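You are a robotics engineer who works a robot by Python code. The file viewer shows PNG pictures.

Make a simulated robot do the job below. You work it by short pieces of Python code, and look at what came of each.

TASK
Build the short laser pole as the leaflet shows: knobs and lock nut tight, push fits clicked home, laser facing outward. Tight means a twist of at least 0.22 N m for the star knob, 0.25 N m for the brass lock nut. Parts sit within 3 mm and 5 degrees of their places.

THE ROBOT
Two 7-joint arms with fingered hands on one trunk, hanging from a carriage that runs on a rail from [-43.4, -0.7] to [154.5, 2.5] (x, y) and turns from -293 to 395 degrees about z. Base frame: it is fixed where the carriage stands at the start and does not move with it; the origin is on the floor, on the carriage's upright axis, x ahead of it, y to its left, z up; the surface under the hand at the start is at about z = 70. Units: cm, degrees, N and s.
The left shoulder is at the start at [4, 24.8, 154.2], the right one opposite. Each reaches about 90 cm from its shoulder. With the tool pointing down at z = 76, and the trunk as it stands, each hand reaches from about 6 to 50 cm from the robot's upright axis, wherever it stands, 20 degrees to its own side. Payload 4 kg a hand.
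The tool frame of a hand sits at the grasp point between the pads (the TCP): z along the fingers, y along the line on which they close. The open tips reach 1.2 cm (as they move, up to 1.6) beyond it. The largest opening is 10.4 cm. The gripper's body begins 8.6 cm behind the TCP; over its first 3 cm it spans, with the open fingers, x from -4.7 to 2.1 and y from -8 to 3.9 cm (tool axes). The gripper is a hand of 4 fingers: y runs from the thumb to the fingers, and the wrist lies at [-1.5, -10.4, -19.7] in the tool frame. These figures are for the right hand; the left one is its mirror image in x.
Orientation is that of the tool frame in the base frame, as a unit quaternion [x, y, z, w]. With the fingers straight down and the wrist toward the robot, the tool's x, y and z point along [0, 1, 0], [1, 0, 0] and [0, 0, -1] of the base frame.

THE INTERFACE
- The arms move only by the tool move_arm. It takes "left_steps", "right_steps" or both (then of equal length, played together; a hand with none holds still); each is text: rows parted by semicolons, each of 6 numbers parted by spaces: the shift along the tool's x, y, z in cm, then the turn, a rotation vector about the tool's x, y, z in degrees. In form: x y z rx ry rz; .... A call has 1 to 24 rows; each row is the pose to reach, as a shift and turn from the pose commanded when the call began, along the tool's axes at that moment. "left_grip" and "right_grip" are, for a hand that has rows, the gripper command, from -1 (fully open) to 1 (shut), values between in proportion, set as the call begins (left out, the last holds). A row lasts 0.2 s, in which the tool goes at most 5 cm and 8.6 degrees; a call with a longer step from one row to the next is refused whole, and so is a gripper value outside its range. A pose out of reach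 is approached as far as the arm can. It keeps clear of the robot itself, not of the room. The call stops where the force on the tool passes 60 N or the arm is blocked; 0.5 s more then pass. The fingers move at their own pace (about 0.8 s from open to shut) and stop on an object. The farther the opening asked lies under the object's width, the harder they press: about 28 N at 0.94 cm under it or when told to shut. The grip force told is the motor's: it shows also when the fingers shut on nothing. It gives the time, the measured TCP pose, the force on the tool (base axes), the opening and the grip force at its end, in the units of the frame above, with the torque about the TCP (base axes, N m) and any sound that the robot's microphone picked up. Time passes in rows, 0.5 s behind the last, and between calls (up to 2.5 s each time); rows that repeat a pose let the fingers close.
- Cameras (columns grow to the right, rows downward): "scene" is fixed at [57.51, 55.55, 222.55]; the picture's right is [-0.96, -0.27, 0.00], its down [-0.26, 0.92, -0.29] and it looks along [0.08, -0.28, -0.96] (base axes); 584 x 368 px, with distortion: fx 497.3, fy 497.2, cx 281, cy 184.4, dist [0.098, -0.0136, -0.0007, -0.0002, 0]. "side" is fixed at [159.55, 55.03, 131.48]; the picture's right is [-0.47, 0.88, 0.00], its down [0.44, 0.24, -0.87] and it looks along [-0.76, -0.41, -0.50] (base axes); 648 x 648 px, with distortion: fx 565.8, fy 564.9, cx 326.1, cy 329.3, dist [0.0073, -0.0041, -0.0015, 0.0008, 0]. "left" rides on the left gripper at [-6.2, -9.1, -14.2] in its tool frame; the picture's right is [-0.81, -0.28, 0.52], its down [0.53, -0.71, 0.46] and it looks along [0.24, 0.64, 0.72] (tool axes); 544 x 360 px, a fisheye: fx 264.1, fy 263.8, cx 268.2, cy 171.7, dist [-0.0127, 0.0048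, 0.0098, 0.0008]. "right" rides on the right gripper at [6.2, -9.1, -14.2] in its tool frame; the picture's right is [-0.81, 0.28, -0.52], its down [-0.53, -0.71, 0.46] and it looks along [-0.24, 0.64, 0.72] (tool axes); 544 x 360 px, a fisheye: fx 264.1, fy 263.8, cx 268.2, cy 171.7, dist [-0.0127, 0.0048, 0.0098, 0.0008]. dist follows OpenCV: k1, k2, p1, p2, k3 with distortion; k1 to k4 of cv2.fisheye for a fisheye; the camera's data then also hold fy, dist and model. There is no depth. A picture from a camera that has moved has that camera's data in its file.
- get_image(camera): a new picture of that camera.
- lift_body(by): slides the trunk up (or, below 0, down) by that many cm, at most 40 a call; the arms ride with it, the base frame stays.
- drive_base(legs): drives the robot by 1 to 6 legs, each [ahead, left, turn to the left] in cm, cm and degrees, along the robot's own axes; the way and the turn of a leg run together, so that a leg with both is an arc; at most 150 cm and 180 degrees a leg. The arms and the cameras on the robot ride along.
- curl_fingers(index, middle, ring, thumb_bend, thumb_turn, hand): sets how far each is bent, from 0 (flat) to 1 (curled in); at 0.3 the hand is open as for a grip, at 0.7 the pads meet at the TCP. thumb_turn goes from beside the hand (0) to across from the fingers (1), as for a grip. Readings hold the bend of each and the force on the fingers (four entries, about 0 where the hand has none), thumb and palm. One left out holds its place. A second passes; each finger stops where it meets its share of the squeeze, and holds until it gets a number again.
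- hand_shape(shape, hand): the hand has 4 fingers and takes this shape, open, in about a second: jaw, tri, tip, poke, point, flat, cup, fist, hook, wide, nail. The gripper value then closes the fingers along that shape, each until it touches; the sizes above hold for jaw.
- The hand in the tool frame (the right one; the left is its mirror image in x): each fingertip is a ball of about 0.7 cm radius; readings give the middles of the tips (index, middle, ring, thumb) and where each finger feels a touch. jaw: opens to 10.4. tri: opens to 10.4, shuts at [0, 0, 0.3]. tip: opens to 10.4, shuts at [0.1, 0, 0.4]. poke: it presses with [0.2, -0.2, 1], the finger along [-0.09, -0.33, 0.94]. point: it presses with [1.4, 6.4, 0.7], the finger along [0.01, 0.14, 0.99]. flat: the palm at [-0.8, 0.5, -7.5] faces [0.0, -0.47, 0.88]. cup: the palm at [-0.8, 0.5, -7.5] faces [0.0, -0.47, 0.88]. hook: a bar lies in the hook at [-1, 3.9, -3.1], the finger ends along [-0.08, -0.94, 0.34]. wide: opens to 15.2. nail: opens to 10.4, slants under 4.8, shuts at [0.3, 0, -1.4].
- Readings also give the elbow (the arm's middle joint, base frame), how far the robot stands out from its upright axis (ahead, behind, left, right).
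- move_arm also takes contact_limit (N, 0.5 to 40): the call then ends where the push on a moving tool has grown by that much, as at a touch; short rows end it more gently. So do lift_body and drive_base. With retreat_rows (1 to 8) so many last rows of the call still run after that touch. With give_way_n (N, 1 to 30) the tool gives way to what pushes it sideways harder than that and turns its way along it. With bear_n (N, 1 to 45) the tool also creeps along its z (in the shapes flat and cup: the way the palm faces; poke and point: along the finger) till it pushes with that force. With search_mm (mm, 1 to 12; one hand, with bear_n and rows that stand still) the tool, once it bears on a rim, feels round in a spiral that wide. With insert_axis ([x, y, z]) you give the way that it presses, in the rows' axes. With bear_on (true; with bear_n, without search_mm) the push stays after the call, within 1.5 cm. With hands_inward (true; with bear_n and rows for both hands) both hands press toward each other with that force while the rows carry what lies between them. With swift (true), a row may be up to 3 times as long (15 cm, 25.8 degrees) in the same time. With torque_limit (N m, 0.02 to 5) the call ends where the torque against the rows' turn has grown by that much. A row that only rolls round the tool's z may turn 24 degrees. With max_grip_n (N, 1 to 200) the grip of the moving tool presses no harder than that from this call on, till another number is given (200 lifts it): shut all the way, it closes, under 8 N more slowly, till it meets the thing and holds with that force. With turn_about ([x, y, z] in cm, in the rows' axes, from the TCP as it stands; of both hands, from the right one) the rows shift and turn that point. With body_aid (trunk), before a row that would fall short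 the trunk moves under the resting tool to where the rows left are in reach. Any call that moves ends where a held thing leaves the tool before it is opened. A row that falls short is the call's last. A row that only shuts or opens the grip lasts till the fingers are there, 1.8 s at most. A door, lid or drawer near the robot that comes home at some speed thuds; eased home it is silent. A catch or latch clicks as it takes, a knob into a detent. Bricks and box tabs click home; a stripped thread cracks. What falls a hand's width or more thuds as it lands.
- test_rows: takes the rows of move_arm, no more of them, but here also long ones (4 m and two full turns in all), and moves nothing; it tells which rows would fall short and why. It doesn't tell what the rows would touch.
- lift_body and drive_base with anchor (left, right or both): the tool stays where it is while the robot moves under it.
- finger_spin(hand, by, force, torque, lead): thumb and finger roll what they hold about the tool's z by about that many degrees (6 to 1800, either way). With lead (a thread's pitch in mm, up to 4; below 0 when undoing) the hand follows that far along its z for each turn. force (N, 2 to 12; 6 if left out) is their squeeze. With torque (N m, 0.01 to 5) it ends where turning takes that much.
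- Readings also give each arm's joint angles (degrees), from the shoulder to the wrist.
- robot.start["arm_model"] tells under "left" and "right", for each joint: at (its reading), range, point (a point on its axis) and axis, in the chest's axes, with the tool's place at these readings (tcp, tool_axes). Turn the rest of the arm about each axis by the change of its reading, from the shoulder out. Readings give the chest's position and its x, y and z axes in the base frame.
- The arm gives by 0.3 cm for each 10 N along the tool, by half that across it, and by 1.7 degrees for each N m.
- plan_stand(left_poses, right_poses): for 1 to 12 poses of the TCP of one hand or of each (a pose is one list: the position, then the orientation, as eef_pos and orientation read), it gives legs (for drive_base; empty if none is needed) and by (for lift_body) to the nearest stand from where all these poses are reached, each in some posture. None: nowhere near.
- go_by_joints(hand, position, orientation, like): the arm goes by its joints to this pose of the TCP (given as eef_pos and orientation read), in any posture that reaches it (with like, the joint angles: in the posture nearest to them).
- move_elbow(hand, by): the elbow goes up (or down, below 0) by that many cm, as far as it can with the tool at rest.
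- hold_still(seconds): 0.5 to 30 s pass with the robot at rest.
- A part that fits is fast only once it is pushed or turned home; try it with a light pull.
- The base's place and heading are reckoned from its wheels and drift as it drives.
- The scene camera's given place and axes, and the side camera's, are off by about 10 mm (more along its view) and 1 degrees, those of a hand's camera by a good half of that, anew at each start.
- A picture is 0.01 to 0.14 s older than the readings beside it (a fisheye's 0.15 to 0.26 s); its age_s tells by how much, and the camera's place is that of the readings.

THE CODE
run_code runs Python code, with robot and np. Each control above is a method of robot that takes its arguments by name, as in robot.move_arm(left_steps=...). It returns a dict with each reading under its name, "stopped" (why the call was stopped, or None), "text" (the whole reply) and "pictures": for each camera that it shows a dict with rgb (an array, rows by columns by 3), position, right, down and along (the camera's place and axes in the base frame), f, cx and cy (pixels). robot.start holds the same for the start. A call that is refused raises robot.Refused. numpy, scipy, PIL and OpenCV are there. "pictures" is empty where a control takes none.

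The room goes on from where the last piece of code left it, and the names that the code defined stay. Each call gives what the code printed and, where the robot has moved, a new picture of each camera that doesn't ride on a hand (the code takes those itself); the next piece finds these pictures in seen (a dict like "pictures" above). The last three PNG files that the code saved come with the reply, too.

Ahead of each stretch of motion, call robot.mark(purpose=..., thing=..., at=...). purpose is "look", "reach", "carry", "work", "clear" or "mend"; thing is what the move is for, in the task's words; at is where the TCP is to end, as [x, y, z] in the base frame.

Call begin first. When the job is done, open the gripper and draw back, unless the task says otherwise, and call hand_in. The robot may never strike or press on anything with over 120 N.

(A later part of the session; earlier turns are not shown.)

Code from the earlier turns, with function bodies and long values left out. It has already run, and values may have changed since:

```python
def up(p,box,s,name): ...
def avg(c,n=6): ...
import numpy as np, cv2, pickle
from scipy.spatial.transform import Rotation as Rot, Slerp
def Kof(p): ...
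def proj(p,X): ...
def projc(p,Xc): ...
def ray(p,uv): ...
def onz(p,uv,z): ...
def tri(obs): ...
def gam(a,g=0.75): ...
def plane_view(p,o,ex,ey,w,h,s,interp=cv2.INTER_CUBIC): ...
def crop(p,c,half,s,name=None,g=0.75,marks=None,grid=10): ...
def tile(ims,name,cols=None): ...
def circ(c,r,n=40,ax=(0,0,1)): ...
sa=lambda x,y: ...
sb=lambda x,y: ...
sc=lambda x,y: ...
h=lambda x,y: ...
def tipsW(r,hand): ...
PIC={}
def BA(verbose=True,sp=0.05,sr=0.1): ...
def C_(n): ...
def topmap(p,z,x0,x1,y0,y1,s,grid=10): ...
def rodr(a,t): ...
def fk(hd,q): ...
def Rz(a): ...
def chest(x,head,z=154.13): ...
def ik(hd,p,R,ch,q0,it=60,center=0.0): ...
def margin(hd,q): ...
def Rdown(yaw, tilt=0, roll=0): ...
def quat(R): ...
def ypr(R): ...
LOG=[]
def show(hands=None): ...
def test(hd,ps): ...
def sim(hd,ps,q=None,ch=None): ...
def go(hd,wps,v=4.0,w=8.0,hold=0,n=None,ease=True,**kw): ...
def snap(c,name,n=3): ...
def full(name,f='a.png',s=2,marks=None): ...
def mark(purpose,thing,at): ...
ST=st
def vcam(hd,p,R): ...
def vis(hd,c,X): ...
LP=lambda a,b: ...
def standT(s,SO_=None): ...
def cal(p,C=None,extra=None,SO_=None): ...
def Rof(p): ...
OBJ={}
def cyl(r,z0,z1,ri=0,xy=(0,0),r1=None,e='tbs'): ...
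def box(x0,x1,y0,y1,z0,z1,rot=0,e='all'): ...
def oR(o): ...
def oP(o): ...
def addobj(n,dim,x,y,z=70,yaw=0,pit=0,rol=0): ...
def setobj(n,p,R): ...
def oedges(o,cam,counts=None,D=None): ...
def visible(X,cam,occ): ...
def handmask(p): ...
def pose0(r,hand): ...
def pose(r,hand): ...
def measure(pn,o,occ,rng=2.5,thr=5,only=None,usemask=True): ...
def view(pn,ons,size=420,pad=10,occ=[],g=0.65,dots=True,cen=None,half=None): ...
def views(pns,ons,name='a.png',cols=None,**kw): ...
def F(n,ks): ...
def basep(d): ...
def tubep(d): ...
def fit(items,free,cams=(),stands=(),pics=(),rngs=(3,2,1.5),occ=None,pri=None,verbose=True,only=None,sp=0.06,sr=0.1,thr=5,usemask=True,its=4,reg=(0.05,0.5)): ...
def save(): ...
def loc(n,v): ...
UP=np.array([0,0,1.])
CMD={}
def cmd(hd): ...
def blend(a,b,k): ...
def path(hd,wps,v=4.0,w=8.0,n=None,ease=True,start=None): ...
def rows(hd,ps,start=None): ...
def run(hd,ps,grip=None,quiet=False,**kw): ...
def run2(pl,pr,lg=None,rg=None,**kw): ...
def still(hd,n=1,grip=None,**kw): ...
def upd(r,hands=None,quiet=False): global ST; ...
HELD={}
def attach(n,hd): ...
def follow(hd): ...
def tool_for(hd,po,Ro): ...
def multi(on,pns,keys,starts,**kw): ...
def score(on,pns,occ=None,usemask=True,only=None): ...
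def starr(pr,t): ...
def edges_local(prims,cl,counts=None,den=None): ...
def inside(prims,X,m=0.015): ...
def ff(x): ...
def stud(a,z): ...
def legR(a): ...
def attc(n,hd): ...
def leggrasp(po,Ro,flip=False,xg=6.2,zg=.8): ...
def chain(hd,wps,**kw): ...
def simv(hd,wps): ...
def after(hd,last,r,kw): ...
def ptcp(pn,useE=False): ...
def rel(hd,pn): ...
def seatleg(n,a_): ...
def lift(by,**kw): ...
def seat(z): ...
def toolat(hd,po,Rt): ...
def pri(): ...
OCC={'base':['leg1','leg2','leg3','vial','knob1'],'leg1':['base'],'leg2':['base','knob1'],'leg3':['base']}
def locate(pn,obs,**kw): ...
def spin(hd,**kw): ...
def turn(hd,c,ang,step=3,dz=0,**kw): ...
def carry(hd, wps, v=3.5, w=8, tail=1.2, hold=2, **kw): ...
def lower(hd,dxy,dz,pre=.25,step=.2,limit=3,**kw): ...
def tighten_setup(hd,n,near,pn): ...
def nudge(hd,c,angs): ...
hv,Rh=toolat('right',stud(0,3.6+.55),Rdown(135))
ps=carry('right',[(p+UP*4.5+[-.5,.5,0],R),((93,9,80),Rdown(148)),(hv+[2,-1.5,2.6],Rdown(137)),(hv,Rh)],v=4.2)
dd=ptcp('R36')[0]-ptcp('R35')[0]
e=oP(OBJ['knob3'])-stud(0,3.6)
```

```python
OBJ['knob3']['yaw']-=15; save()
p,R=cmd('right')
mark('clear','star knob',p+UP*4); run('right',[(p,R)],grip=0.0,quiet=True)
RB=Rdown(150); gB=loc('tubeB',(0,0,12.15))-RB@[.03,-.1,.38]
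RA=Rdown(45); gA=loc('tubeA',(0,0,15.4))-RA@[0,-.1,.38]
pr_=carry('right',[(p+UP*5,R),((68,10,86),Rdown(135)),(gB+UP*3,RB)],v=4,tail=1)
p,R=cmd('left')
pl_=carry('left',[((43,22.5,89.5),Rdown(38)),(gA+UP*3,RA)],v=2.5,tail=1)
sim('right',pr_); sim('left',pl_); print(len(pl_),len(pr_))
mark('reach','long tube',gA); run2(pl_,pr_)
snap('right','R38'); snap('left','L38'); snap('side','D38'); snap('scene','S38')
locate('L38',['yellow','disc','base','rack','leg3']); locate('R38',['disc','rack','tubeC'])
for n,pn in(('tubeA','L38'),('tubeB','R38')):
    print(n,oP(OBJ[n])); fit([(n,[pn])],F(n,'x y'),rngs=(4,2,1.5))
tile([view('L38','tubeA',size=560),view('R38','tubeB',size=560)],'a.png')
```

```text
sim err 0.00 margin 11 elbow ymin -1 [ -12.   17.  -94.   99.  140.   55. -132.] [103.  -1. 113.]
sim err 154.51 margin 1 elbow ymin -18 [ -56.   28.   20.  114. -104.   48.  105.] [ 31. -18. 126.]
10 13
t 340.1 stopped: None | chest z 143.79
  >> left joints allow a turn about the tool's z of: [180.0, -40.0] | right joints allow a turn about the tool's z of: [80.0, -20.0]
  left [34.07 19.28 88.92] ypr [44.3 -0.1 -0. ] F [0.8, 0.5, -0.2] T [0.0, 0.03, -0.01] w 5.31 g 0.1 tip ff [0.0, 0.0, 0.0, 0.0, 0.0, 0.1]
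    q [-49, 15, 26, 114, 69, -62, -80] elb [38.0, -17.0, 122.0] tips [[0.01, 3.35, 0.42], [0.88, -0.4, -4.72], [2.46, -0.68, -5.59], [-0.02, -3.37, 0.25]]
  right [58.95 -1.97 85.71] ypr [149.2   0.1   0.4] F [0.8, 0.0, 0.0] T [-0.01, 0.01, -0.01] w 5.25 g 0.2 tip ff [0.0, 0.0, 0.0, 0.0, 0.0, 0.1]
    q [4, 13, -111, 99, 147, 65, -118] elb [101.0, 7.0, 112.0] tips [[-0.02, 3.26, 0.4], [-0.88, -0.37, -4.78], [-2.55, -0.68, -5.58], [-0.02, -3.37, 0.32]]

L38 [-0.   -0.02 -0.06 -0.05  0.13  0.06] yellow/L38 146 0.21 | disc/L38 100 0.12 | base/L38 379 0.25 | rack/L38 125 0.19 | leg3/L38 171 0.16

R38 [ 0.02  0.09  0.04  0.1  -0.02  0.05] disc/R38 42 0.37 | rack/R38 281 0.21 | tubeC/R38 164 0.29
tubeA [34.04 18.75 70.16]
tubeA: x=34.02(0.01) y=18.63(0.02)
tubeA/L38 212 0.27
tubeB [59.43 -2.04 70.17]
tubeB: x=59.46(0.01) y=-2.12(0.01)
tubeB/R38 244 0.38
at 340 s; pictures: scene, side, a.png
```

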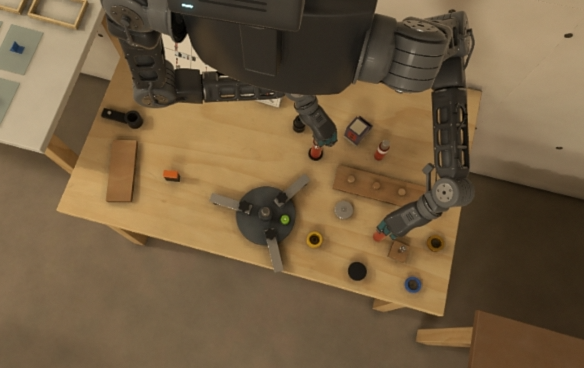

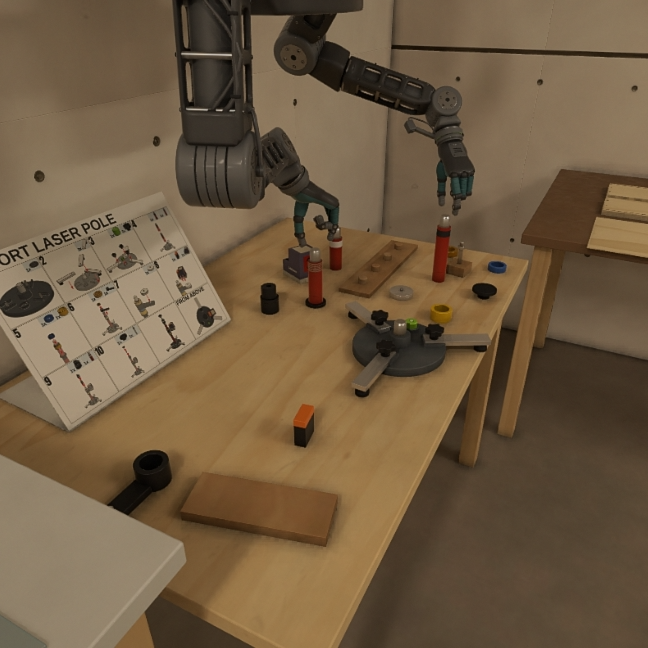

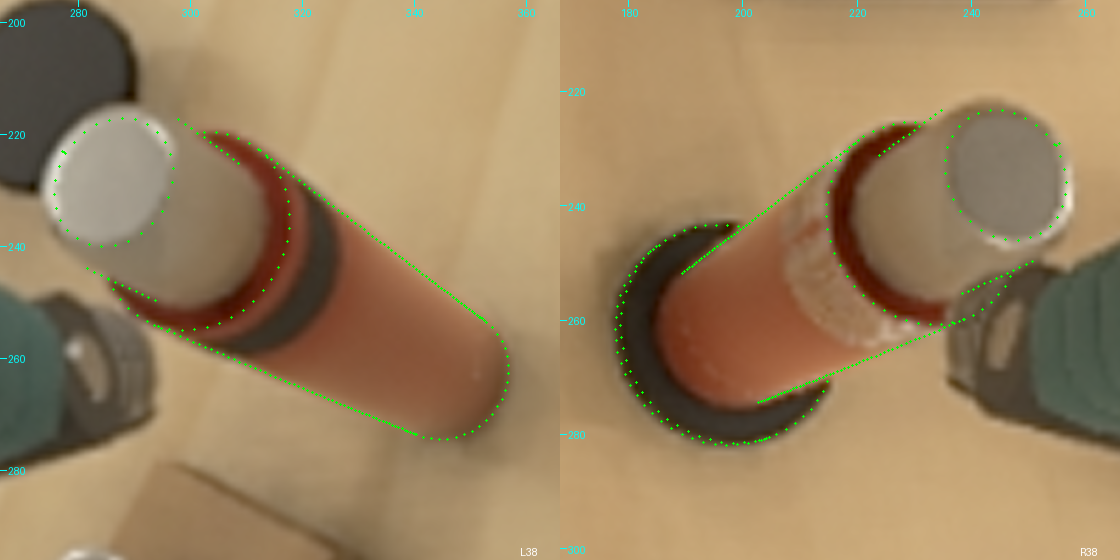

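```python
def rel(hd,pn,k=.5):
    x,R=ptcp(pn,True); CMD[hd]=(x,blend(cmd(hd),(x,R),k)[1])
rel('left','L38',.7); rel('right','R38',.7)
gB=loc('tubeB',(0,0,12.1))-RB@[.03,-.1,.38]; gA=loc('tubeA',(0,0,15.35))-RA@[0,-.1,.38]
pl_=path('left',[(gA+UP*1.8,RA),(gA,RA)],n=5); pr_=path('right',[(gB+UP*1.8,RB),(gB,RB)],n=5)
run2(pl_+pl_[-1:],pr_+pr_[-1:],lg=.12,rg=.12)
run2([cmd('left')],[cmd('right')],lg=1,rg=1,max_grip_n=16)
snap('right','R39'); snap('left','L39'); snap('side','D39')
locate('L39',['yellow','disc','base','rack','leg3']); locate('R39',['disc','rack','tubeC'])
fit([('tubeA',['L39','D39'])],F('tubeA','x y pit rol'),rngs=(3,2,1.5)); fit([('tubeB',['R39','D39'])],F('tubeB','x y pit rol'),rngs=(3,2,1.5))
tile([view('L39','tubeA',size=400),view('R39','tubeB',size=400),view('D39','tubeA',size=400),view('D39','tubeB',size=400)],'a.png',4)
```

```text
t 341.4 stopped: None | chest z 143.79
  >> left joints allow a turn about the tool's z of: [230.0, -40.0] | right joints allow a turn about the tool's z of: [80.0, -20.0]
  left [34.15 18.41 85.81] ypr [44.7 -0.1 -0.3] F [-0.4, 0.2, -0.1] T [0.0, -0.01, -0.01] w 4.47 g 0.1 tip ff [0.0, 0.0, 0.0, 0.0, 0.0, 0.0]
    q [-48, 14, 24, 109, 69, -59, -84] elb [38.0, -17.0, 121.0] tips [[0.0, 2.97, 0.35], [0.88, -0.4, -4.72], [2.49, -0.79, -5.47], [-0.06, -3.07, 0.27]]
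  right [59.54 -1.95 82.51] ypr [149.6   0.1  -0.3] F [0.9, -0.3, -0.8] T [0.02, 0.0, 0.0] w 4.49 g 0.0 tip ff [0.0, 0.0, 0.0, 0.0, 0.0, 0.0]
    q [4, 13, -111, 93, 145, 60, -115] elb [101.0, 7.0, 112.0] tips [[0.05, 3.01, 0.43], [-0.87, -0.31, -4.69], [-2.52, -0.67, -5.49], [-0.09, -3.11, 0.33]]
t 343.4 stopped: None | chest z 143.79
  >> left joints allow a turn about the tool's z of: [230.0, -40.0] | right joints allow a turn about the tool's z of: [80.0, -20.0]
  left [34.15 18.41 85.82] ypr [44.7 -0.1 -0.1] F [-0.5, 0.7, 0.2] T [-0.02, 0.01, -0.01] w 1.96 g 16.1 tip ff [13.0, 0.0, 0.0, 0.1, 13.3, 0.0]
    q [-48, 14, 24, 109, 69, -59, -84] elb [38.0, -17.0, 121.0] tips [[-0.04, 1.77, 0.39], [0.76, -0.33, -5.33], [2.46, -0.73, -5.92], [0.03, -1.5, 0.21]]
     left_mean force [-0.01, -0.23, -0.11]
     left_touch [[0.05, 1.32, 0.36], None, None, [0.06, -0.98, 0.27]]
  right [59.57 -1.95 82.48] ypr [149.6   0.1  -0.3] F [0.5, 0.7, 0.2] T [0.02, 0.02, 0.03] w 1.83 g 15.9 tip ff [15.4, 0.0, 0.0, 0.1, 15.5, 0.0]
    q [4, 13, -111, 93, 145, 60, -115] elb [101.0, 7.0, 112.0] tips [[0.03, 1.59, 0.37], [-0.84, -0.34, -5.16], [-2.51, -0.68, -6.04], [0.0, -1.79, 0.35]]
     right_mean force [0.05, 0.09, 0.06]
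     right_touch [[0.0, 1.13, 0.39], None, None, [-0.02, -1.24, 0.38]]

L39 [ 0.02  0.01 -0.04 -0.04  0.06 -0.06] yellow/L39 153 0.28 | disc/L39 102 0.19 | base/L39 403 0.26 | rack/L39 134 0.19 | leg3/L39 177 0.17

R39 [0.05 0.01 0.01 0.02 0.02 0.03] disc/R39 28 0.41 | rack/R39 275 0.17 | tubeC/R39 168 0.33
tubeA: x=33.97(0.02) y=18.59(0.03) pit=0.26(0.11) rol=-0.62(0.15)
tubeA/L39 175 0.23 | tubeA/D39 103 0.28
tubeB: x=59.55(0.01) y=-2.18(0.02) pit=0.14(0.10) rol=-0.34(0.11)
tubeB/R39 233 0.35 | tubeB/D39 142 0.26
at 343 s; pictures: scene, side, a.png
```

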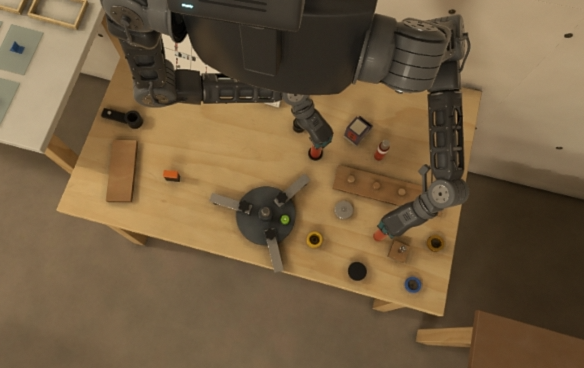

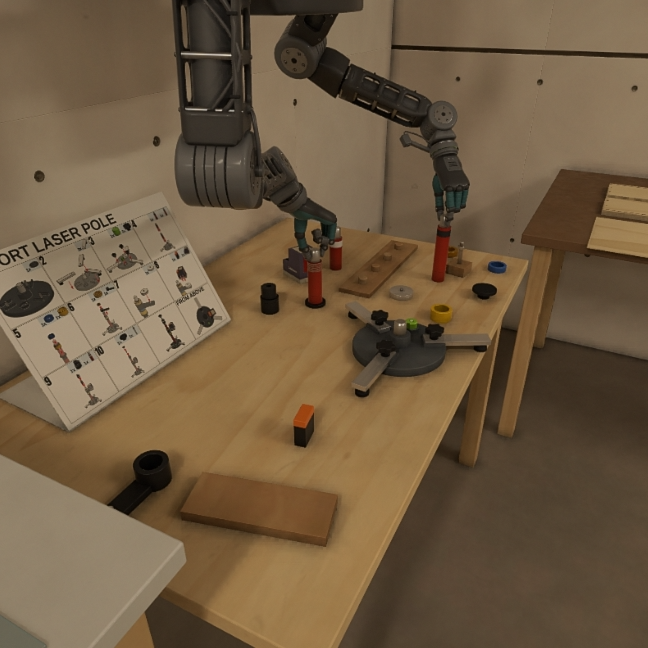

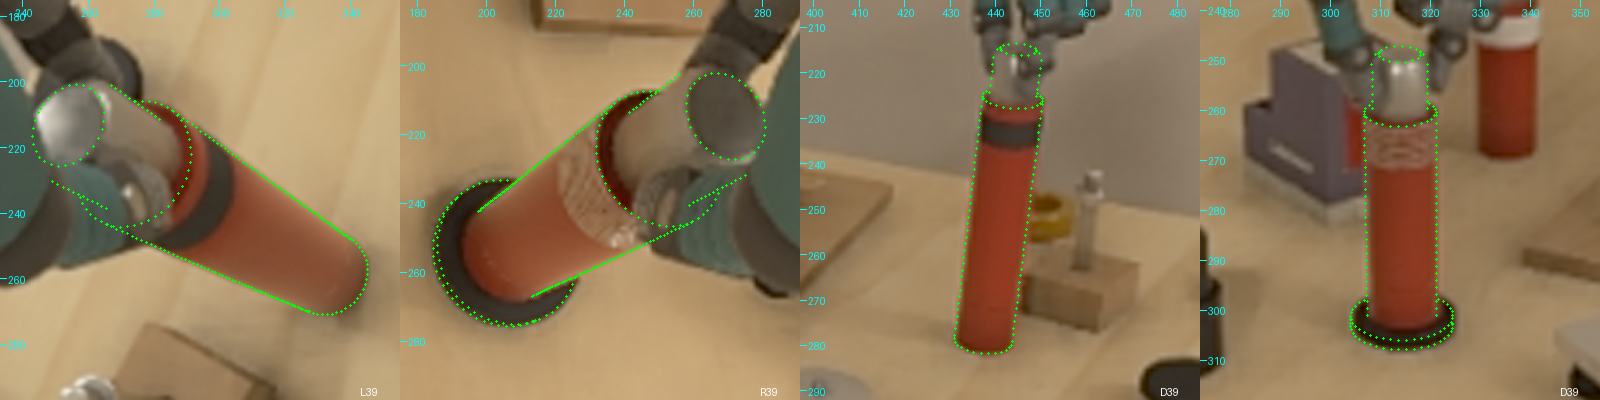

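```python
rel('left','L39'); rel('right','R39'); attc('tubeA','left'); attc('tubeB','right'); print(HELD['left'][1],HELD['right'][1])
def axis(z): return loc('base',(0,0,z))
def upright(hd,po,yaw):
    # tool pose that puts the held round part upright at po, with the hand's heading near yaw
    n,t,Q=HELD[hd]; R0_=Rdown(yaw); zax=R0_@Q[:,2]; v=np.cross(zax,UP); R=Rot.from_rotvec(v/max(np.linalg.norm(v),1e-9)*np.arcsin(min(1,np.linalg.norm(v)))).as_matrix()@R0_
    return np.array(po)-R@t,R
for yw in(45,25):
    hv,Rh=upright('left',axis(6.58+.8),yw); p,R=cmd('left')
    ps=carry('left',[(p+[.5,.2,4],R),((50,20.5,94.3),Rdown((45+yw)/2)),(hv+[-3,-.2,1.5],Rh),(hv,Rh)],v=3.2,tail=1.1)
    sim('left',ps); test('left',ps)
```

```text
[ 0.24 -0.04 15.73] [ 0.16 -0.17 12.32]
sim err 0.00 margin 8 elbow ymin -20 [-30.  25. -41. 127.  -4. -51.   0.] [ 35.  -9. 116.]
test: every row is in reach
left fingertips at the last pose, as now bent (base frame): [[70.3, 23.5, 92.7], [68.3, 22.6, 98.4], [66.8, 23.5, 99.1], [68.1, 21.2, 92.8]]
sim err 0.00 margin 10 elbow ymin -19 [-21.  31. -44. 126.  17. -53. -19.] [ 32.  -4. 116.]
test: every row is in reach
left fingertips at the last pose, as now bent (base frame): [[70.5, 23.0, 92.7], [68.3, 22.8, 98.4], [67.3, 24.2, 99.1], [67.6, 21.6, 92.8]]
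at 343 s; pictures: scene, side
```

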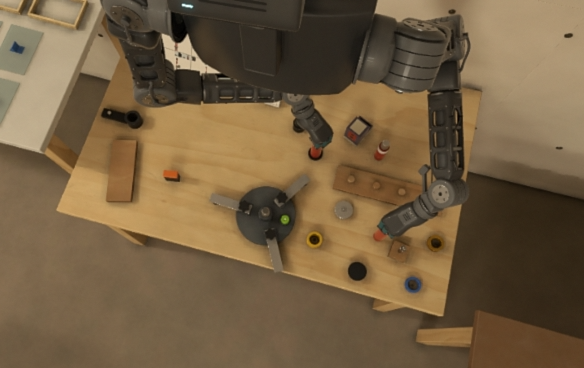

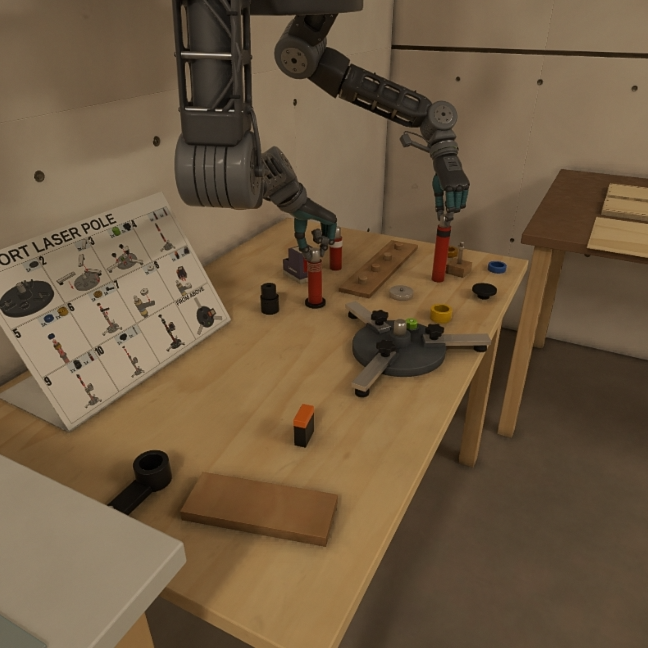

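```python
mark('carry','long tube',hv); run('left',ps); follow('left')
snap('left','L40'); snap('side','D40'); snap('scene','S40')
for k_ in('base','leg1','leg2','leg3','knob1','knob2','knob3','vial'): OCC[k_]=list(set(OCC.get(k_,[])+['tubeA']))
locate('L40',['base','leg1','leg3','knob2','knob3','vial'])
multi('tubeA',['L40','D40'],'x y z pit rol',[{},dict(x=.3),dict(x=-.3),dict(y=.3),dict(y=-.3)],rngs=(3,2))
print('tube - spigot',oP(OBJ['tubeA'])-axis(6.58),'axis',oR(OBJ['tubeA'])[:,2].round(3))
tile([view('L40',['tubeA','base'],size=600,occ=['tubeA','knob2','knob3','leg1','leg3'],half=75,cen=axis(11)),view('D40',['tubeA','base'],size=600,occ=['tubeA'],half=60,cen=axis(13))],'a.png')
```

```text
t 346.9 stopped: None | chest z 143.84
  >> left joints allow a turn about the tool's z of: [250.0, -30.0]
  left [69.03 22.23 93.24] ypr [24.9 -0.2 -0.5] F [-0.7, -0.2, -0.9] T [-0.01, 0.0, 0.01] w 1.99 g 16.2 tip ff [14.2, 0.0, 0.0, 0.0, 14.4, 0.1]
    q [-34, 13, -29, 126, 18, -61, -43] elb [41.0, -12.0, 116.0] tips [[-0.22, 1.72, 0.44], [0.8, -0.19, -5.91], [2.55, -0.36, -6.53], [-0.18, -1.44, 0.29]]
     left_touch [[-0.04, 1.41, 0.4], None, None, [0.0, -0.88, 0.32]]
    off target [ 0.08  0.37 -0.03]

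L40 [ 0.01  0.06  0.01  0.11 -0.03  0.22] base/L40 477 0.39 | leg1/L40 192 0.45 | leg3/L40 129 0.20 | knob2/L40 66 0.42 | knob3/L40 71 0.41 | vial/L40 60 0.61
tubeA: x=68.95(0.03) y=21.92(0.03) z=77.44(0.03) pit=-0.74(0.13) rol=-2.27(0.20)
tubeA/L40 176 0.27 | tubeA/D40 147 0.18
tube - spigot [-0.03 -0.29  0.7 ] axis [0.   0.04 1.  ]
at 347 s; pictures: scene, side, a.png
```

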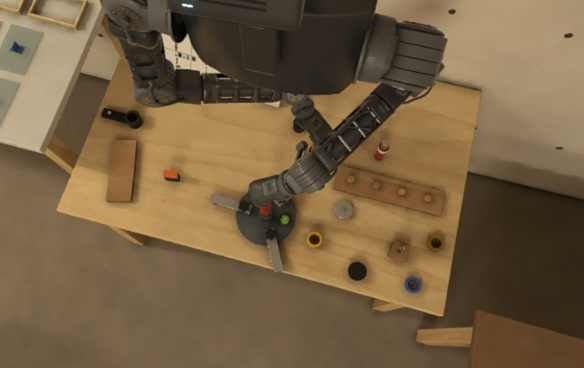

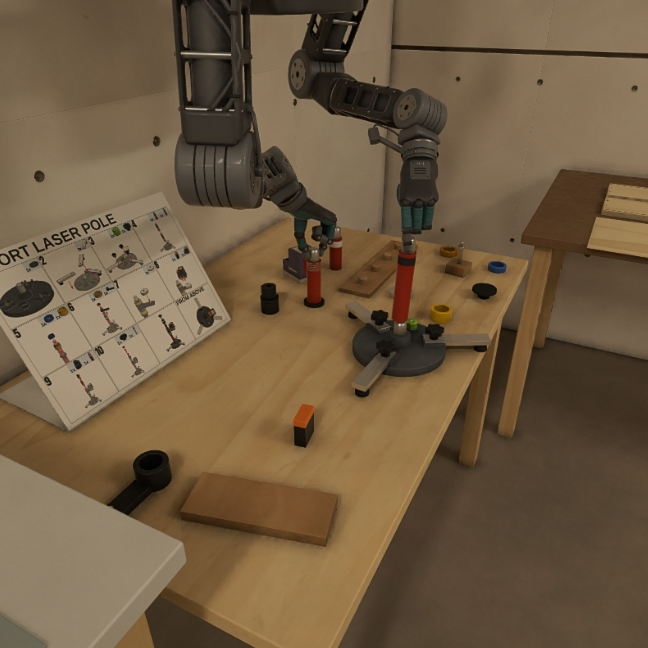

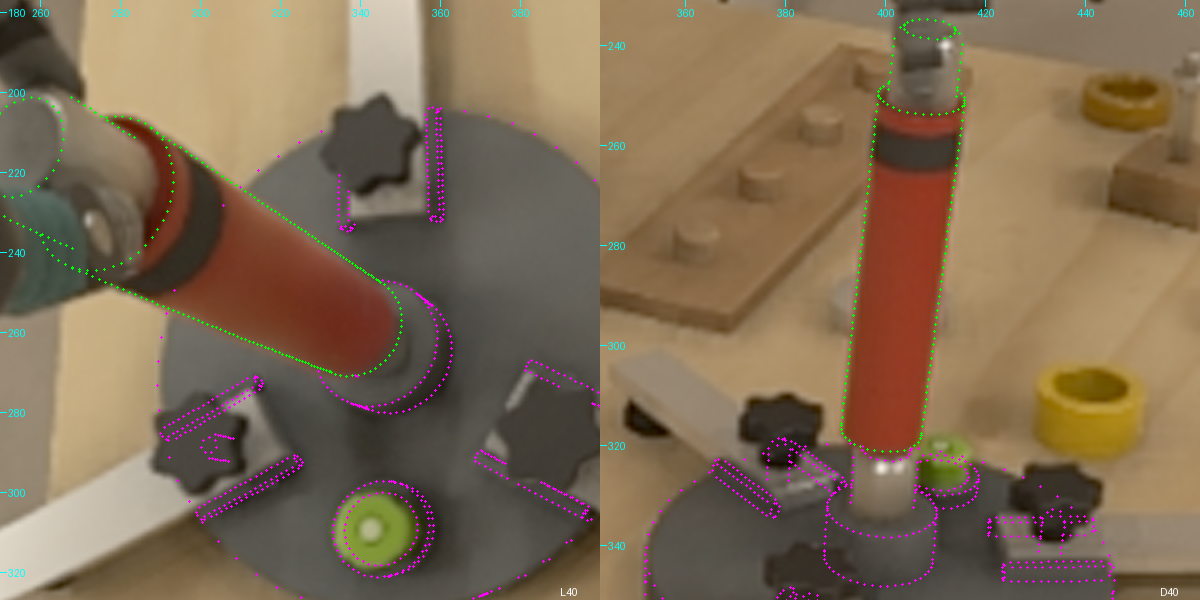

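```python
attc('tubeA','left')
def straighten(hd,po):
    n,t,Q=HELD[hd]; p,R0_=cmd(hd); zax=R0_@Q[:,2]; v=np.cross(zax,UP); R=Rot.from_rotvec(v).as_matrix()@R0_
    return np.array(po)-R@t,R
a=straighten('left',axis(6.58+.45)); b=straighten('left',axis(3.88-.3))
ps=path('left',[a],n=3,ease=False)+[a]+path('left',[b],n=10,ease=False,start=a)
run('left',ps,contact_limit=6); follow('left')
snap('left','L41'); snap('side','D41')
locate('L41',['base','leg1','leg3','knob2','knob3','vial'])
multi('tubeA',['L41','D41'],'x y z pit rol',[{},dict(z=.2),dict(z=-.2)],rngs=(3,2))
print('tube - seat',oP(OBJ['tubeA'])-axis(3.88),'axis',oR(OBJ['tubeA'])[:,2].round(3))
tile([view('L41',['tubeA','base'],size=600,occ=['tubeA','knob2','knob3','leg1','leg3'],half=75,cen=axis(9)),view('D41',['tubeA','base'],size=600,occ=['tubeA'],half=55,cen=axis(11))],'a.png')
```

```text
t 350.5 stopped: stopped in row 14 (left hand): the force on the tool changed by as much as was asked; the commanded pose now lies on the row's line, as far along as the tool got | chest z 143.84
  >> left joints allow a turn about the tool's z of: [250.0, -30.0] | heard: snap | stopped in row 14 (left hand): the force on the tool changed by as much as was asked; the commanded pose now lies on the row's line, as far along as the tool got
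  left [68.99 21.94 89.9 ] ypr [25.   1.8 -1.4] F [0.1, -0.3, -0.8] T [-0.02, 0.0, -0.02] w 2.0 g 15.7 tip ff [14.4, 0.0, 0.1, 0.0, 14.3, 0.1]
    q [-34, 14, -29, 120, 19, -53, -45] elb [41.0, -12.0, 116.0] tips [[-0.22, 1.72, 0.44], [0.8, -0.19, -5.91], [2.55, -0.36, -6.53], [-0.18, -1.44, 0.29]]
     left_touch [[-0.12, 1.23, 0.38], None, None, [-0.16, -1.04, 0.26]]
    off target [-0.01  0.31  0.35]

L41 [-0.02 -0.02  0.02  0.02 -0.    0.23] base/L41 497 0.42 | leg1/L41 191 0.26 | leg3/L41 129 0.18 | knob2/L41 62 0.54 | knob3/L41 72 0.34 | vial/L41 62 0.43
tubeA: x=68.97(0.03) y=22.22(0.03) z=74.04(0.03) pit=0.03(0.13) rol=0.32(0.17)
tubeA/L41 181 0.46 | tubeA/D41 143 0.19
tube - seat [-0.02  0.01  0.  ] axis [-0.   -0.01  1.  ]
at 350 s; pictures: scene, side, a.png
```

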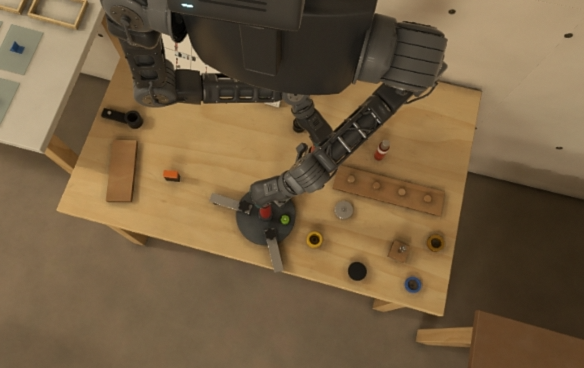

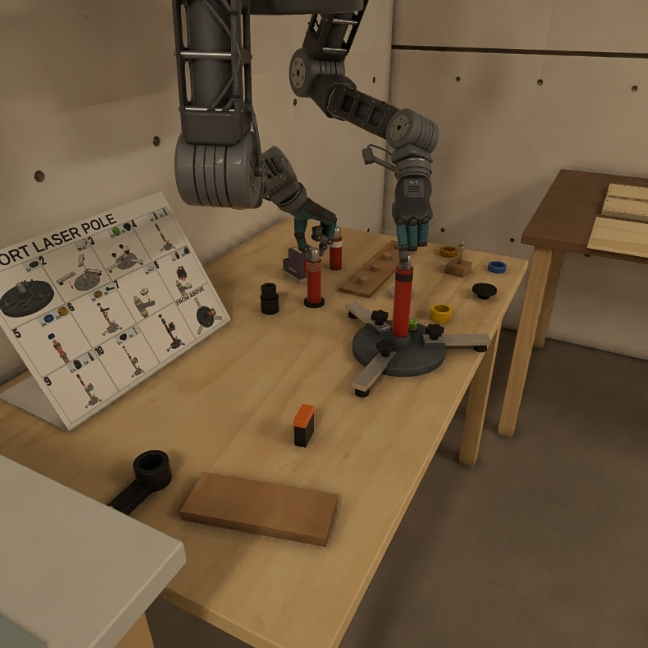

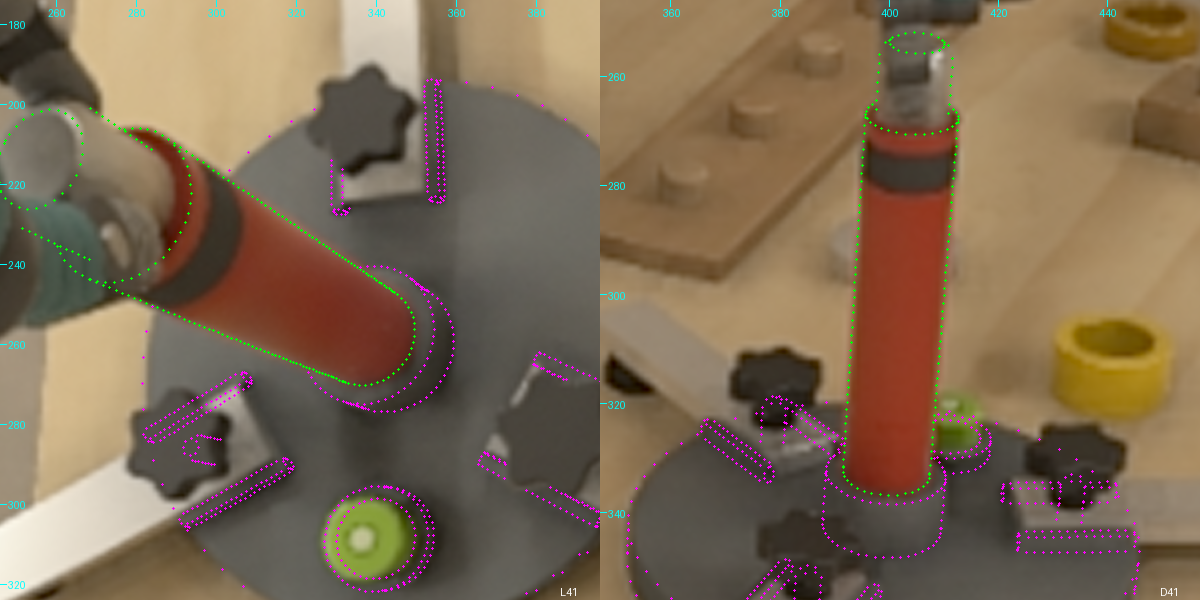

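```python
def pull(hd,thing,up=.25,down=0):
    p,R=cmd(hd); mark('work',thing,p)
    if down: run(hd,[(p-UP*down*.6,R)]+[(p-UP*down,R)]*3)
    return run(hd,[(p+UP*up*(.5 if not down else 0),R)]+[(p+UP*up,R)]*3)
pull('left','long tube',.25)
setobj('tubeA',axis(3.88),np.eye(3))
snap('right','R42'); snap('side','D42'); locate('R42',['disc','rack','tubeC'])
fit([('tubeB',['R42','D42'])],F('tubeB','x y z pit rol'),rngs=(3,2,1.5)); rel('right','R42'); attc('tubeB','right'); print(HELD['right'][1],ST['right_eef_pos'],ST['right_ft_force'])
print(ypr(Rdown(90,38)),Rdown(90,38)[:,2],Rdown(90,-38)[:,2])
```

```text
t 351.4 stopped: None | chest z 143.84
  >> left joints allow a turn about the tool's z of: [250.0, -30.0]
  left [68.94 21.92 89.98] ypr [25.   2.  -1.3] F [0.6, 1.1, -6.1] T [-0.01, 0.02, 0.02] w 1.99 g 16.2 tip ff [13.7, 0.1, 0.0, 0.0, 12.9, 0.0]
    q [-34, 14, -30, 121, 18, -53, -44] elb [41.0, -12.0, 116.0] tips [[-0.22, 1.72, 0.44], [0.8, -0.19, -5.91], [2.55, -0.36, -6.53], [-0.07, -1.53, 0.29]]
     left_mean force [0.89, 0.73, -5.11]
     left_touch [[-0.05, 1.26, 0.33], None, None, [-0.08, -0.99, 0.28]]
    off target [-0.05 -0.02 -0.17]

R42 [0.05 0.01 0.02 0.01 0.02 0.03] disc/R42 24 0.35 | rack/R42 266 0.19 | tubeC/R42 163 0.29
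tubeB: x=59.53(0.01) y=-2.47(0.02) z=70.22(0.03) pit=-0.22(0.11) rol=-0.61(0.12)
tubeB/R42 238 0.37 | tubeB/D42 145 0.24
[ 0.42 -0.31 12.3 ] [59.57, -1.95, 82.52] [0.3, -0.8, 0.4]
[90. 38.  0.] [-0.62  0.   -0.79] [ 0.62 -0.   -0.79]
at 351 s; pictures: scene, side
```

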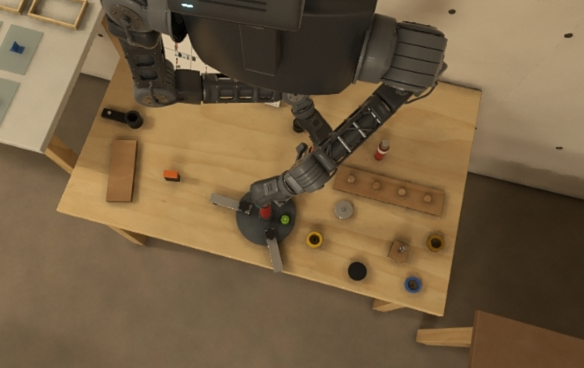

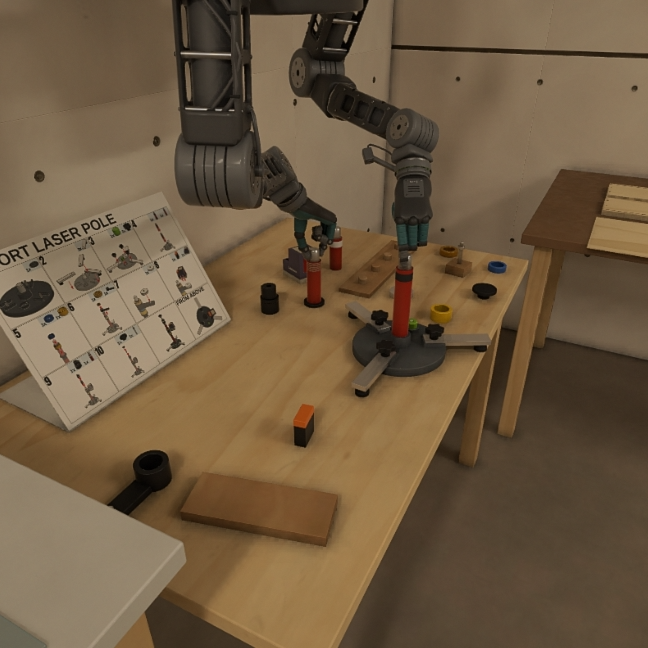

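```python
for r_ in LOG[-5:]: print(r_['t'],r_['right_fingertips'][0],r_['right_fingertips'][3],r_.get('right_touch'),r_['right_finger forces'],r_['right_eef_pos'])
tile([view('R39','tubeB',size=450,dots=False,half=50,cen=loc('tubeB',(0,0,11))),view('R42','tubeB',size=450,half=50,cen=loc('tubeB',(0,0,11))),view('D42','tubeB',size=450)],'a.png')
```

```text
341.4 [0.05, 3.01, 0.43] [-0.09, -3.11, 0.33] None [0.0, 0.0, 0.0, 0.0, 0.0, 0.0] [59.54, -1.95, 82.51]
343.4 [0.03, 1.59, 0.37] [0.0, -1.79, 0.35] [[0.0, 1.13, 0.39], None, None, [-0.02, -1.24, 0.38]] [15.4, 0.0, 0.0, 0.1, 15.5, 0.0] [59.57, -1.95, 82.48]
346.9 [0.43, 1.49, 0.39] [0.42, -1.77, 0.28] [[0.24, 1.1, 0.43], None, None, [0.44, -1.29, 0.41]] [14.5, 0.0, 0.0, 0.0, 14.7, 0.0] [59.54, -1.97, 82.52]
350.5 [0.35, 1.47, 0.36] [0.27, -1.79, 0.33] [[0.26, 1.1, 0.44], None, None, [0.31, -1.28, 0.31]] [14.8, 0.0, 0.0, 0.0, 14.9, 0.1] [59.56, -1.96, 82.52]
351.4 [0.35, 1.47, 0.36] [0.27, -1.79, 0.33] [[0.34, 1.07, 0.31], None, None, [0.41, -1.25, 0.23]] [14.7, 0.0, 0.0, 0.0, 14.8, 0.0] [59.57, -1.95, 82.52]
at 351 s; pictures: a.png
```

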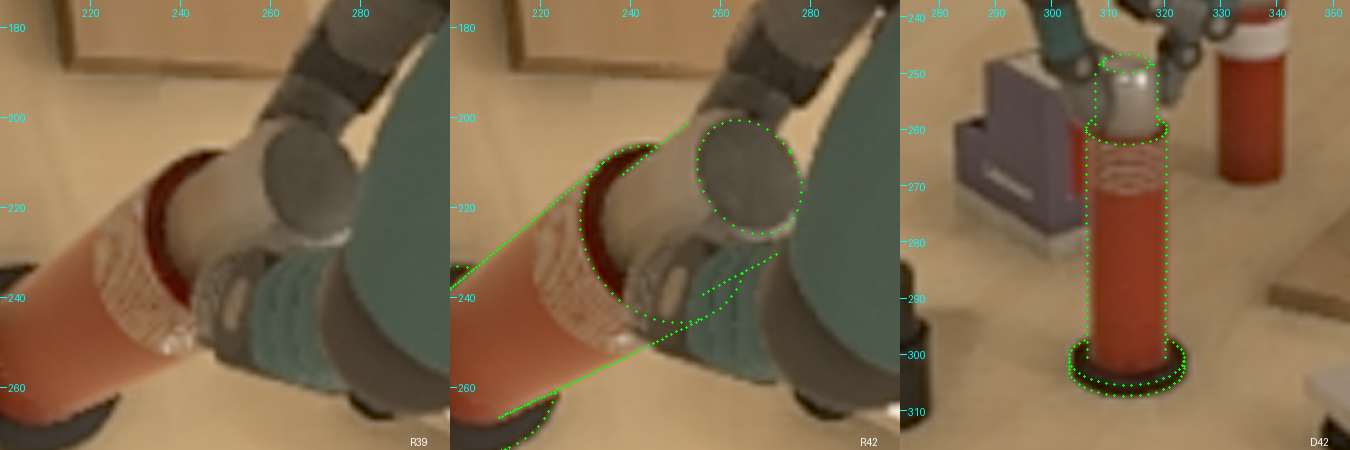

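```python
RY=Rdown(88,-38); gY=loc('yellow',(0,0,1.4))-RY@[0,-.1,.36]
p,R=cmd('left')
pl_=carry('left',[(p+UP*3.3,R),((60,23.5,92),Rdown(48,-10)),(gY+[0,0,9],Rdown(80,-33)),(gY+UP*3.5,RY)],v=3.5,tail=1.2)
sim('left',pl_); test('left',pl_)
for yw in(150,175,200):
    hv,Rh=upright('right',loc('tubeA',(0,0,16.6+.8)),yw); p,R=cmd('right')
    pr_=[cmd('right')]*2+carry('right',[(p+[.5,.5,5],R),((65,8,98),Rdown((150+yw)/2)),(hv+[-.3,-3,1.3],Rh),(hv,Rh)],v=3.2,tail=1.1)
    sim('right',pr_); test('right',pr_)
print(len(pl_),len(pr_))
```

```text
sim err 0.01 margin 16 elbow ymin -11 [ -1.  49. -71.  80.  61.  18.  25.] [ 24.   4. 120.]
test: every row is in reach
left fingertips at the last pose, as now bent (base frame): [[52.8, 27.1, 75.1], [48.1, 25.4, 79.5], [46.4, 25.2, 78.9], [52.6, 23.9, 75.1]]
sim err 28.60 margin 1 elbow ymin 1 [  -9.   29.  -57.  142.  163.   74. -171.] [110.   4. 114.]
test: right hand would fall short: row 12, 13, 14, 15, 16, 17, 18 (row 12: joint 5, 7 at its end (1 is at the shoulder); short by 1.1 cm and 0.0 degrees; another posture of the arm reaches the last pose; with body_aid the robot looks for a place from which the rows are in reach)
right fingertips at the last pose, as now bent (base frame): [[67.7, 23.1, 103.3], [69.8, 23.2, 109.6], [70.8, 24.5, 110.3], [70.5, 21.4, 103.4]]
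sim err 68.32 margin 1 elbow ymin 1 [  27.   43.  -77.  143.  163.   70. -171.] [116.  19. 121.]
test: right hand would fall short: row 9, 10, 11, 12, 13, 14, 15, 16, 17, 18 (row 9: joint 5, 7 at its end (1 is at the shoulder); short by 0.7 cm and 1.0 degrees; another posture of the arm reaches the last pose; with body_aid the robot looks for a place from which the rows are in reach)
right fingertips at the last pose, as now bent (base frame): [[67.4, 22.4, 103.3], [69.3, 23.4, 109.6], [69.7, 25.0, 110.3], [70.7, 22.1, 103.4]]
sim err 104.87 margin 1 elbow ymin 1 [ 112.    0. -146.  129.  146.   13.  -61.] [ 94.  37. 154.]
test: right hand would fall short: row 8, 9, 10, 11, 12, 13, 14, 15, 16, 17, 18 (row 8: joint 5, 7 at its end (1 is at the shoulder); short by 1.7 cm and 3.0 degrees; another posture of the arm reaches the last pose; with body_aid the robot looks for a place from which the rows are in reach)
right fingertips at the last pose, as now bent (base frame): [[67.5, 21.7, 103.3], [68.8, 23.4, 109.6], [68.5, 24.9, 110.3], [70.6, 22.8, 103.4]]
14 18
at 351 s; pictures: scene, side
```

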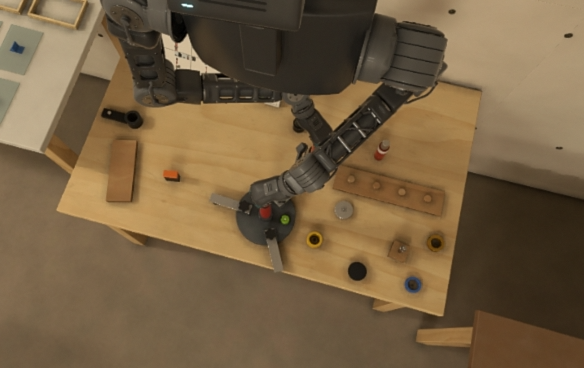

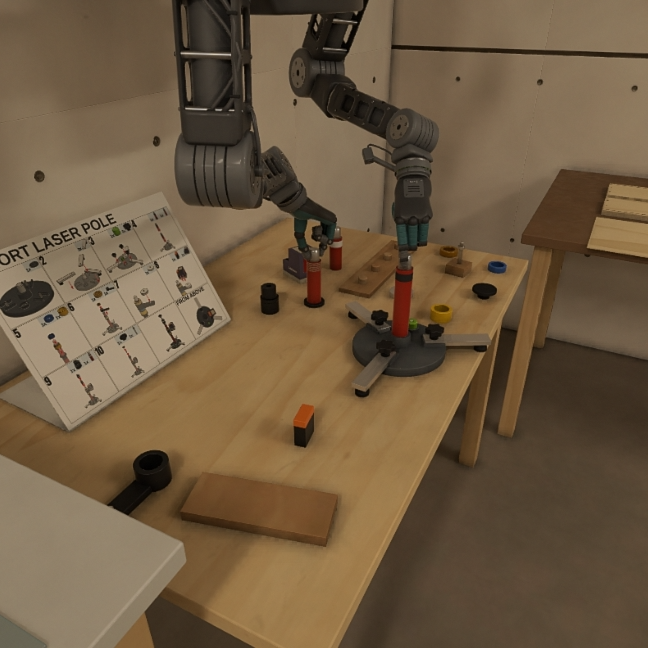

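```python
for yw in(125,105,85):
    hv,Rh=upright('right',loc('tubeA',(0,0,16.6+.8)),yw); p,R=cmd('right')
    pr_=[cmd('right')]*2+carry('right',[(p+[.5,.5,5],Rz(-3)@R),((65,10,96),Rdown((150+2*yw)/3)),(hv+[-.3,-3,1.3],Rh),(hv,Rh)],v=3.2,tail=1.1)
    sim('right',pr_); test('right',pr_)
```

```text
sim err 0.83 margin 1 elbow ymin -1 [  -1.   29.  -71.  138.  163.   82. -140.] [110.   7. 114.]
test: right hand would fall short: row 14 (row 14: the arm would meet the robot's body; short by 0.6 cm and 0.0 degrees; another posture of the arm reaches the last pose; with body_aid the robot looks for a place from which the rows are in reach)
right fingertips at the last pose, as now bent (base frame): [[68.2, 23.6, 103.3], [70.1, 22.8, 109.6], [71.6, 23.5, 110.3], [70.0, 20.9, 103.4]]
sim err 0.00 margin 7 elbow ymin -3 [ -16.   18.  -66.  135.  144.   87. -134.] [104.  -1. 113.]
test: right hand would fall short: row 14, 15 (row 14: the arm would meet the robot's body; short by 0.8 cm and 1.0 degrees; another posture of the arm reaches the last pose; with body_aid the robot looks for a place from which the rows are in reach)
right fingertips at the last pose, as now bent (base frame): [[68.7, 23.8, 103.3], [70.3, 22.4, 109.6], [71.9, 22.6, 110.3], [69.5, 20.6, 103.4]]
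sim err 0.00 margin 12 elbow ymin -9 [ -27.    7.  -62.  130.  126.   89. -126.] [ 98.  -7. 114.]
test: right hand would fall short: row 14, 15 (row 14: the arm would meet the robot's body; short by 0.7 cm and 1.0 degrees; another posture of the arm reaches the last pose; with body_aid the robot looks for a place from which the rows are in reach)
right fingertips at the last pose, as now bent (base frame): [[69.2, 23.9, 103.3], [70.2, 22.0, 109.6], [71.8, 21.6, 110.3], [69.0, 20.6, 103.4]]
at 351 s; pictures: scene, side
```

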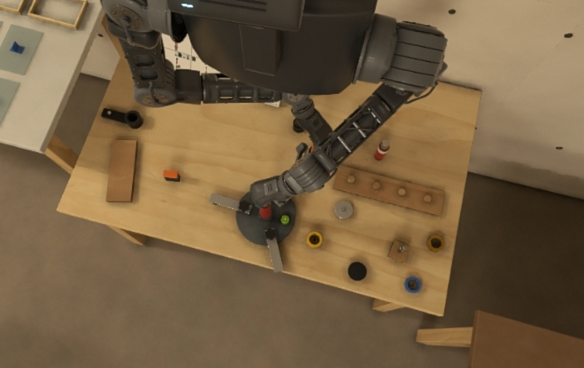

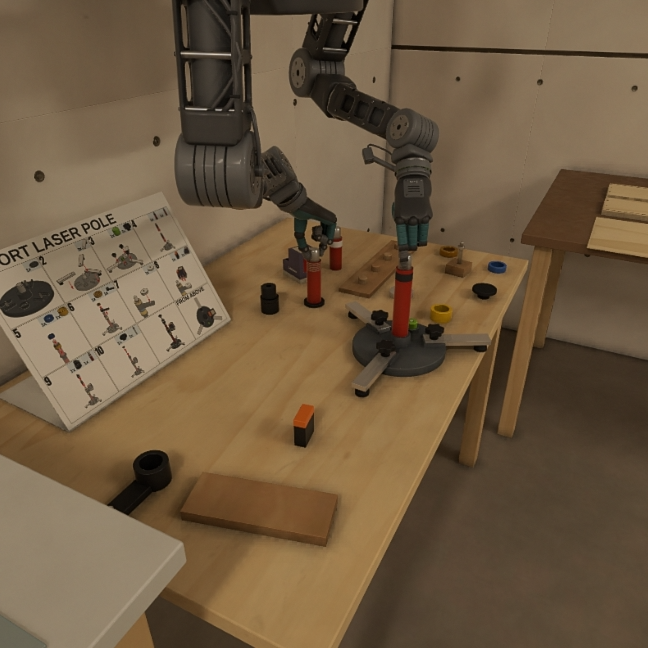

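```python
p,R=cmd('left'); mark('clear','long tube',p+UP*5); run('left',[(p,R)],grip=-0.22,quiet=True)
mark('carry','flanged tube',cmd('right')[0]+UP*5); lift(5)
p,R=cmd('left')
pl_=carry('left',[((60,23.5,93),Rdown(48,-10)),(gY+[0,0,9],Rdown(80,-33)),(gY+UP*3.5,RY)],v=3.5,tail=1.2)
sim('left',pl_); test('left',pl_)
for yw in(125,110):
    hv,Rh=upright('right',loc('tubeA',(0,0,16.6+.8)),yw); p,R=cmd('right')
    pr_=[cmd('right')]*2+carry('right',[((64,8,97),Rdown((150+yw)/2)),(hv+[-.3,-3,1.2],Rh),(hv,Rh)],v=3.0,tail=1.0)
    sim('right',pr_); test('right',pr_)
print(len(pl_),len(pr_))
```

```text
t 354.4 stopped: None | chest z 148.87
  left [69.06 21.98 94.94] ypr [25.   2.  -1.4] F [-0.7, -0.9, 0.0] T [0.01, -0.03, -0.04] w 6.45 g 0.1 tip ff [0.0, 0.0, 0.1, 0.0, 0.1, 0.0]
    q [-34, 14, -30, 120, 18, -53, -44] elb [41.0, -12.0, 121.0] tips [[-0.02, 3.93, 0.38], [0.78, -0.4, -4.83], [2.51, -0.79, -5.57], [0.07, -4.01, 0.32]]
  right [59.66 -2.05 87.49] ypr [149.6   0.1  -0.3] F [-0.8, -0.5, -0.4] T [0.01, 0.02, -0.02] w 1.64 g 16.2 tip ff [14.5, 0.0, 0.0, 0.0, 14.5, 0.0]
    q [4, 13, -111, 93, 145, 60, -115] elb [101.0, 7.0, 117.0] tips [[0.35, 1.47, 0.36], [-0.81, -0.18, -5.92], [-2.54, -0.46, -6.68], [0.4, -1.88, 0.25]]
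     right_touch [[0.26, 1.09, 0.39], None, None, [0.37, -1.28, 0.29]]
sim err 0.01 margin 23 elbow ymin -11 [-23.  12.  -4.  64. 103. -33. -69.] [ 41.  -5. 118.]
test: every row is in reach
left fingertips at the last pose, as now bent (base frame): [[52.6, 29.3, 75.0], [48.6, 25.1, 78.7], [46.7, 24.9, 78.3], [52.2, 21.4, 75.2]]
sim err 0.00 margin 1 elbow ymin 2 [   4.   32.  -76.  132.  163.   75. -132.] [111.   9. 120.]
test: right hand would fall short: row 12, 13, 14, 15, 16, 17 (row 12: the arm would meet the other arm; short by 2.6 cm and 2.0 degrees; another posture of the arm reaches the last pose; with body_aid the robot looks for a place from which the rows are in reach)
right fingertips at the last pose, as now bent (base frame): [[68.0, 23.6, 103.4], [69.9, 22.9, 109.7], [71.4, 23.6, 110.4], [69.8, 20.9, 103.4]]
sim err 0.00 margin 12 elbow ymin -0 [ -10.   25.  -68.  130.  149.   79. -129.] [107.   2. 118.]
test: every row is in reach
right fingertips at the last pose, as now bent (base frame): [[68.3, 23.8, 103.4], [70.0, 22.6, 109.7], [71.6, 22.9, 110.4], [69.4, 20.7, 103.4]]
13 17
at 354 s; pictures: scene, side
```

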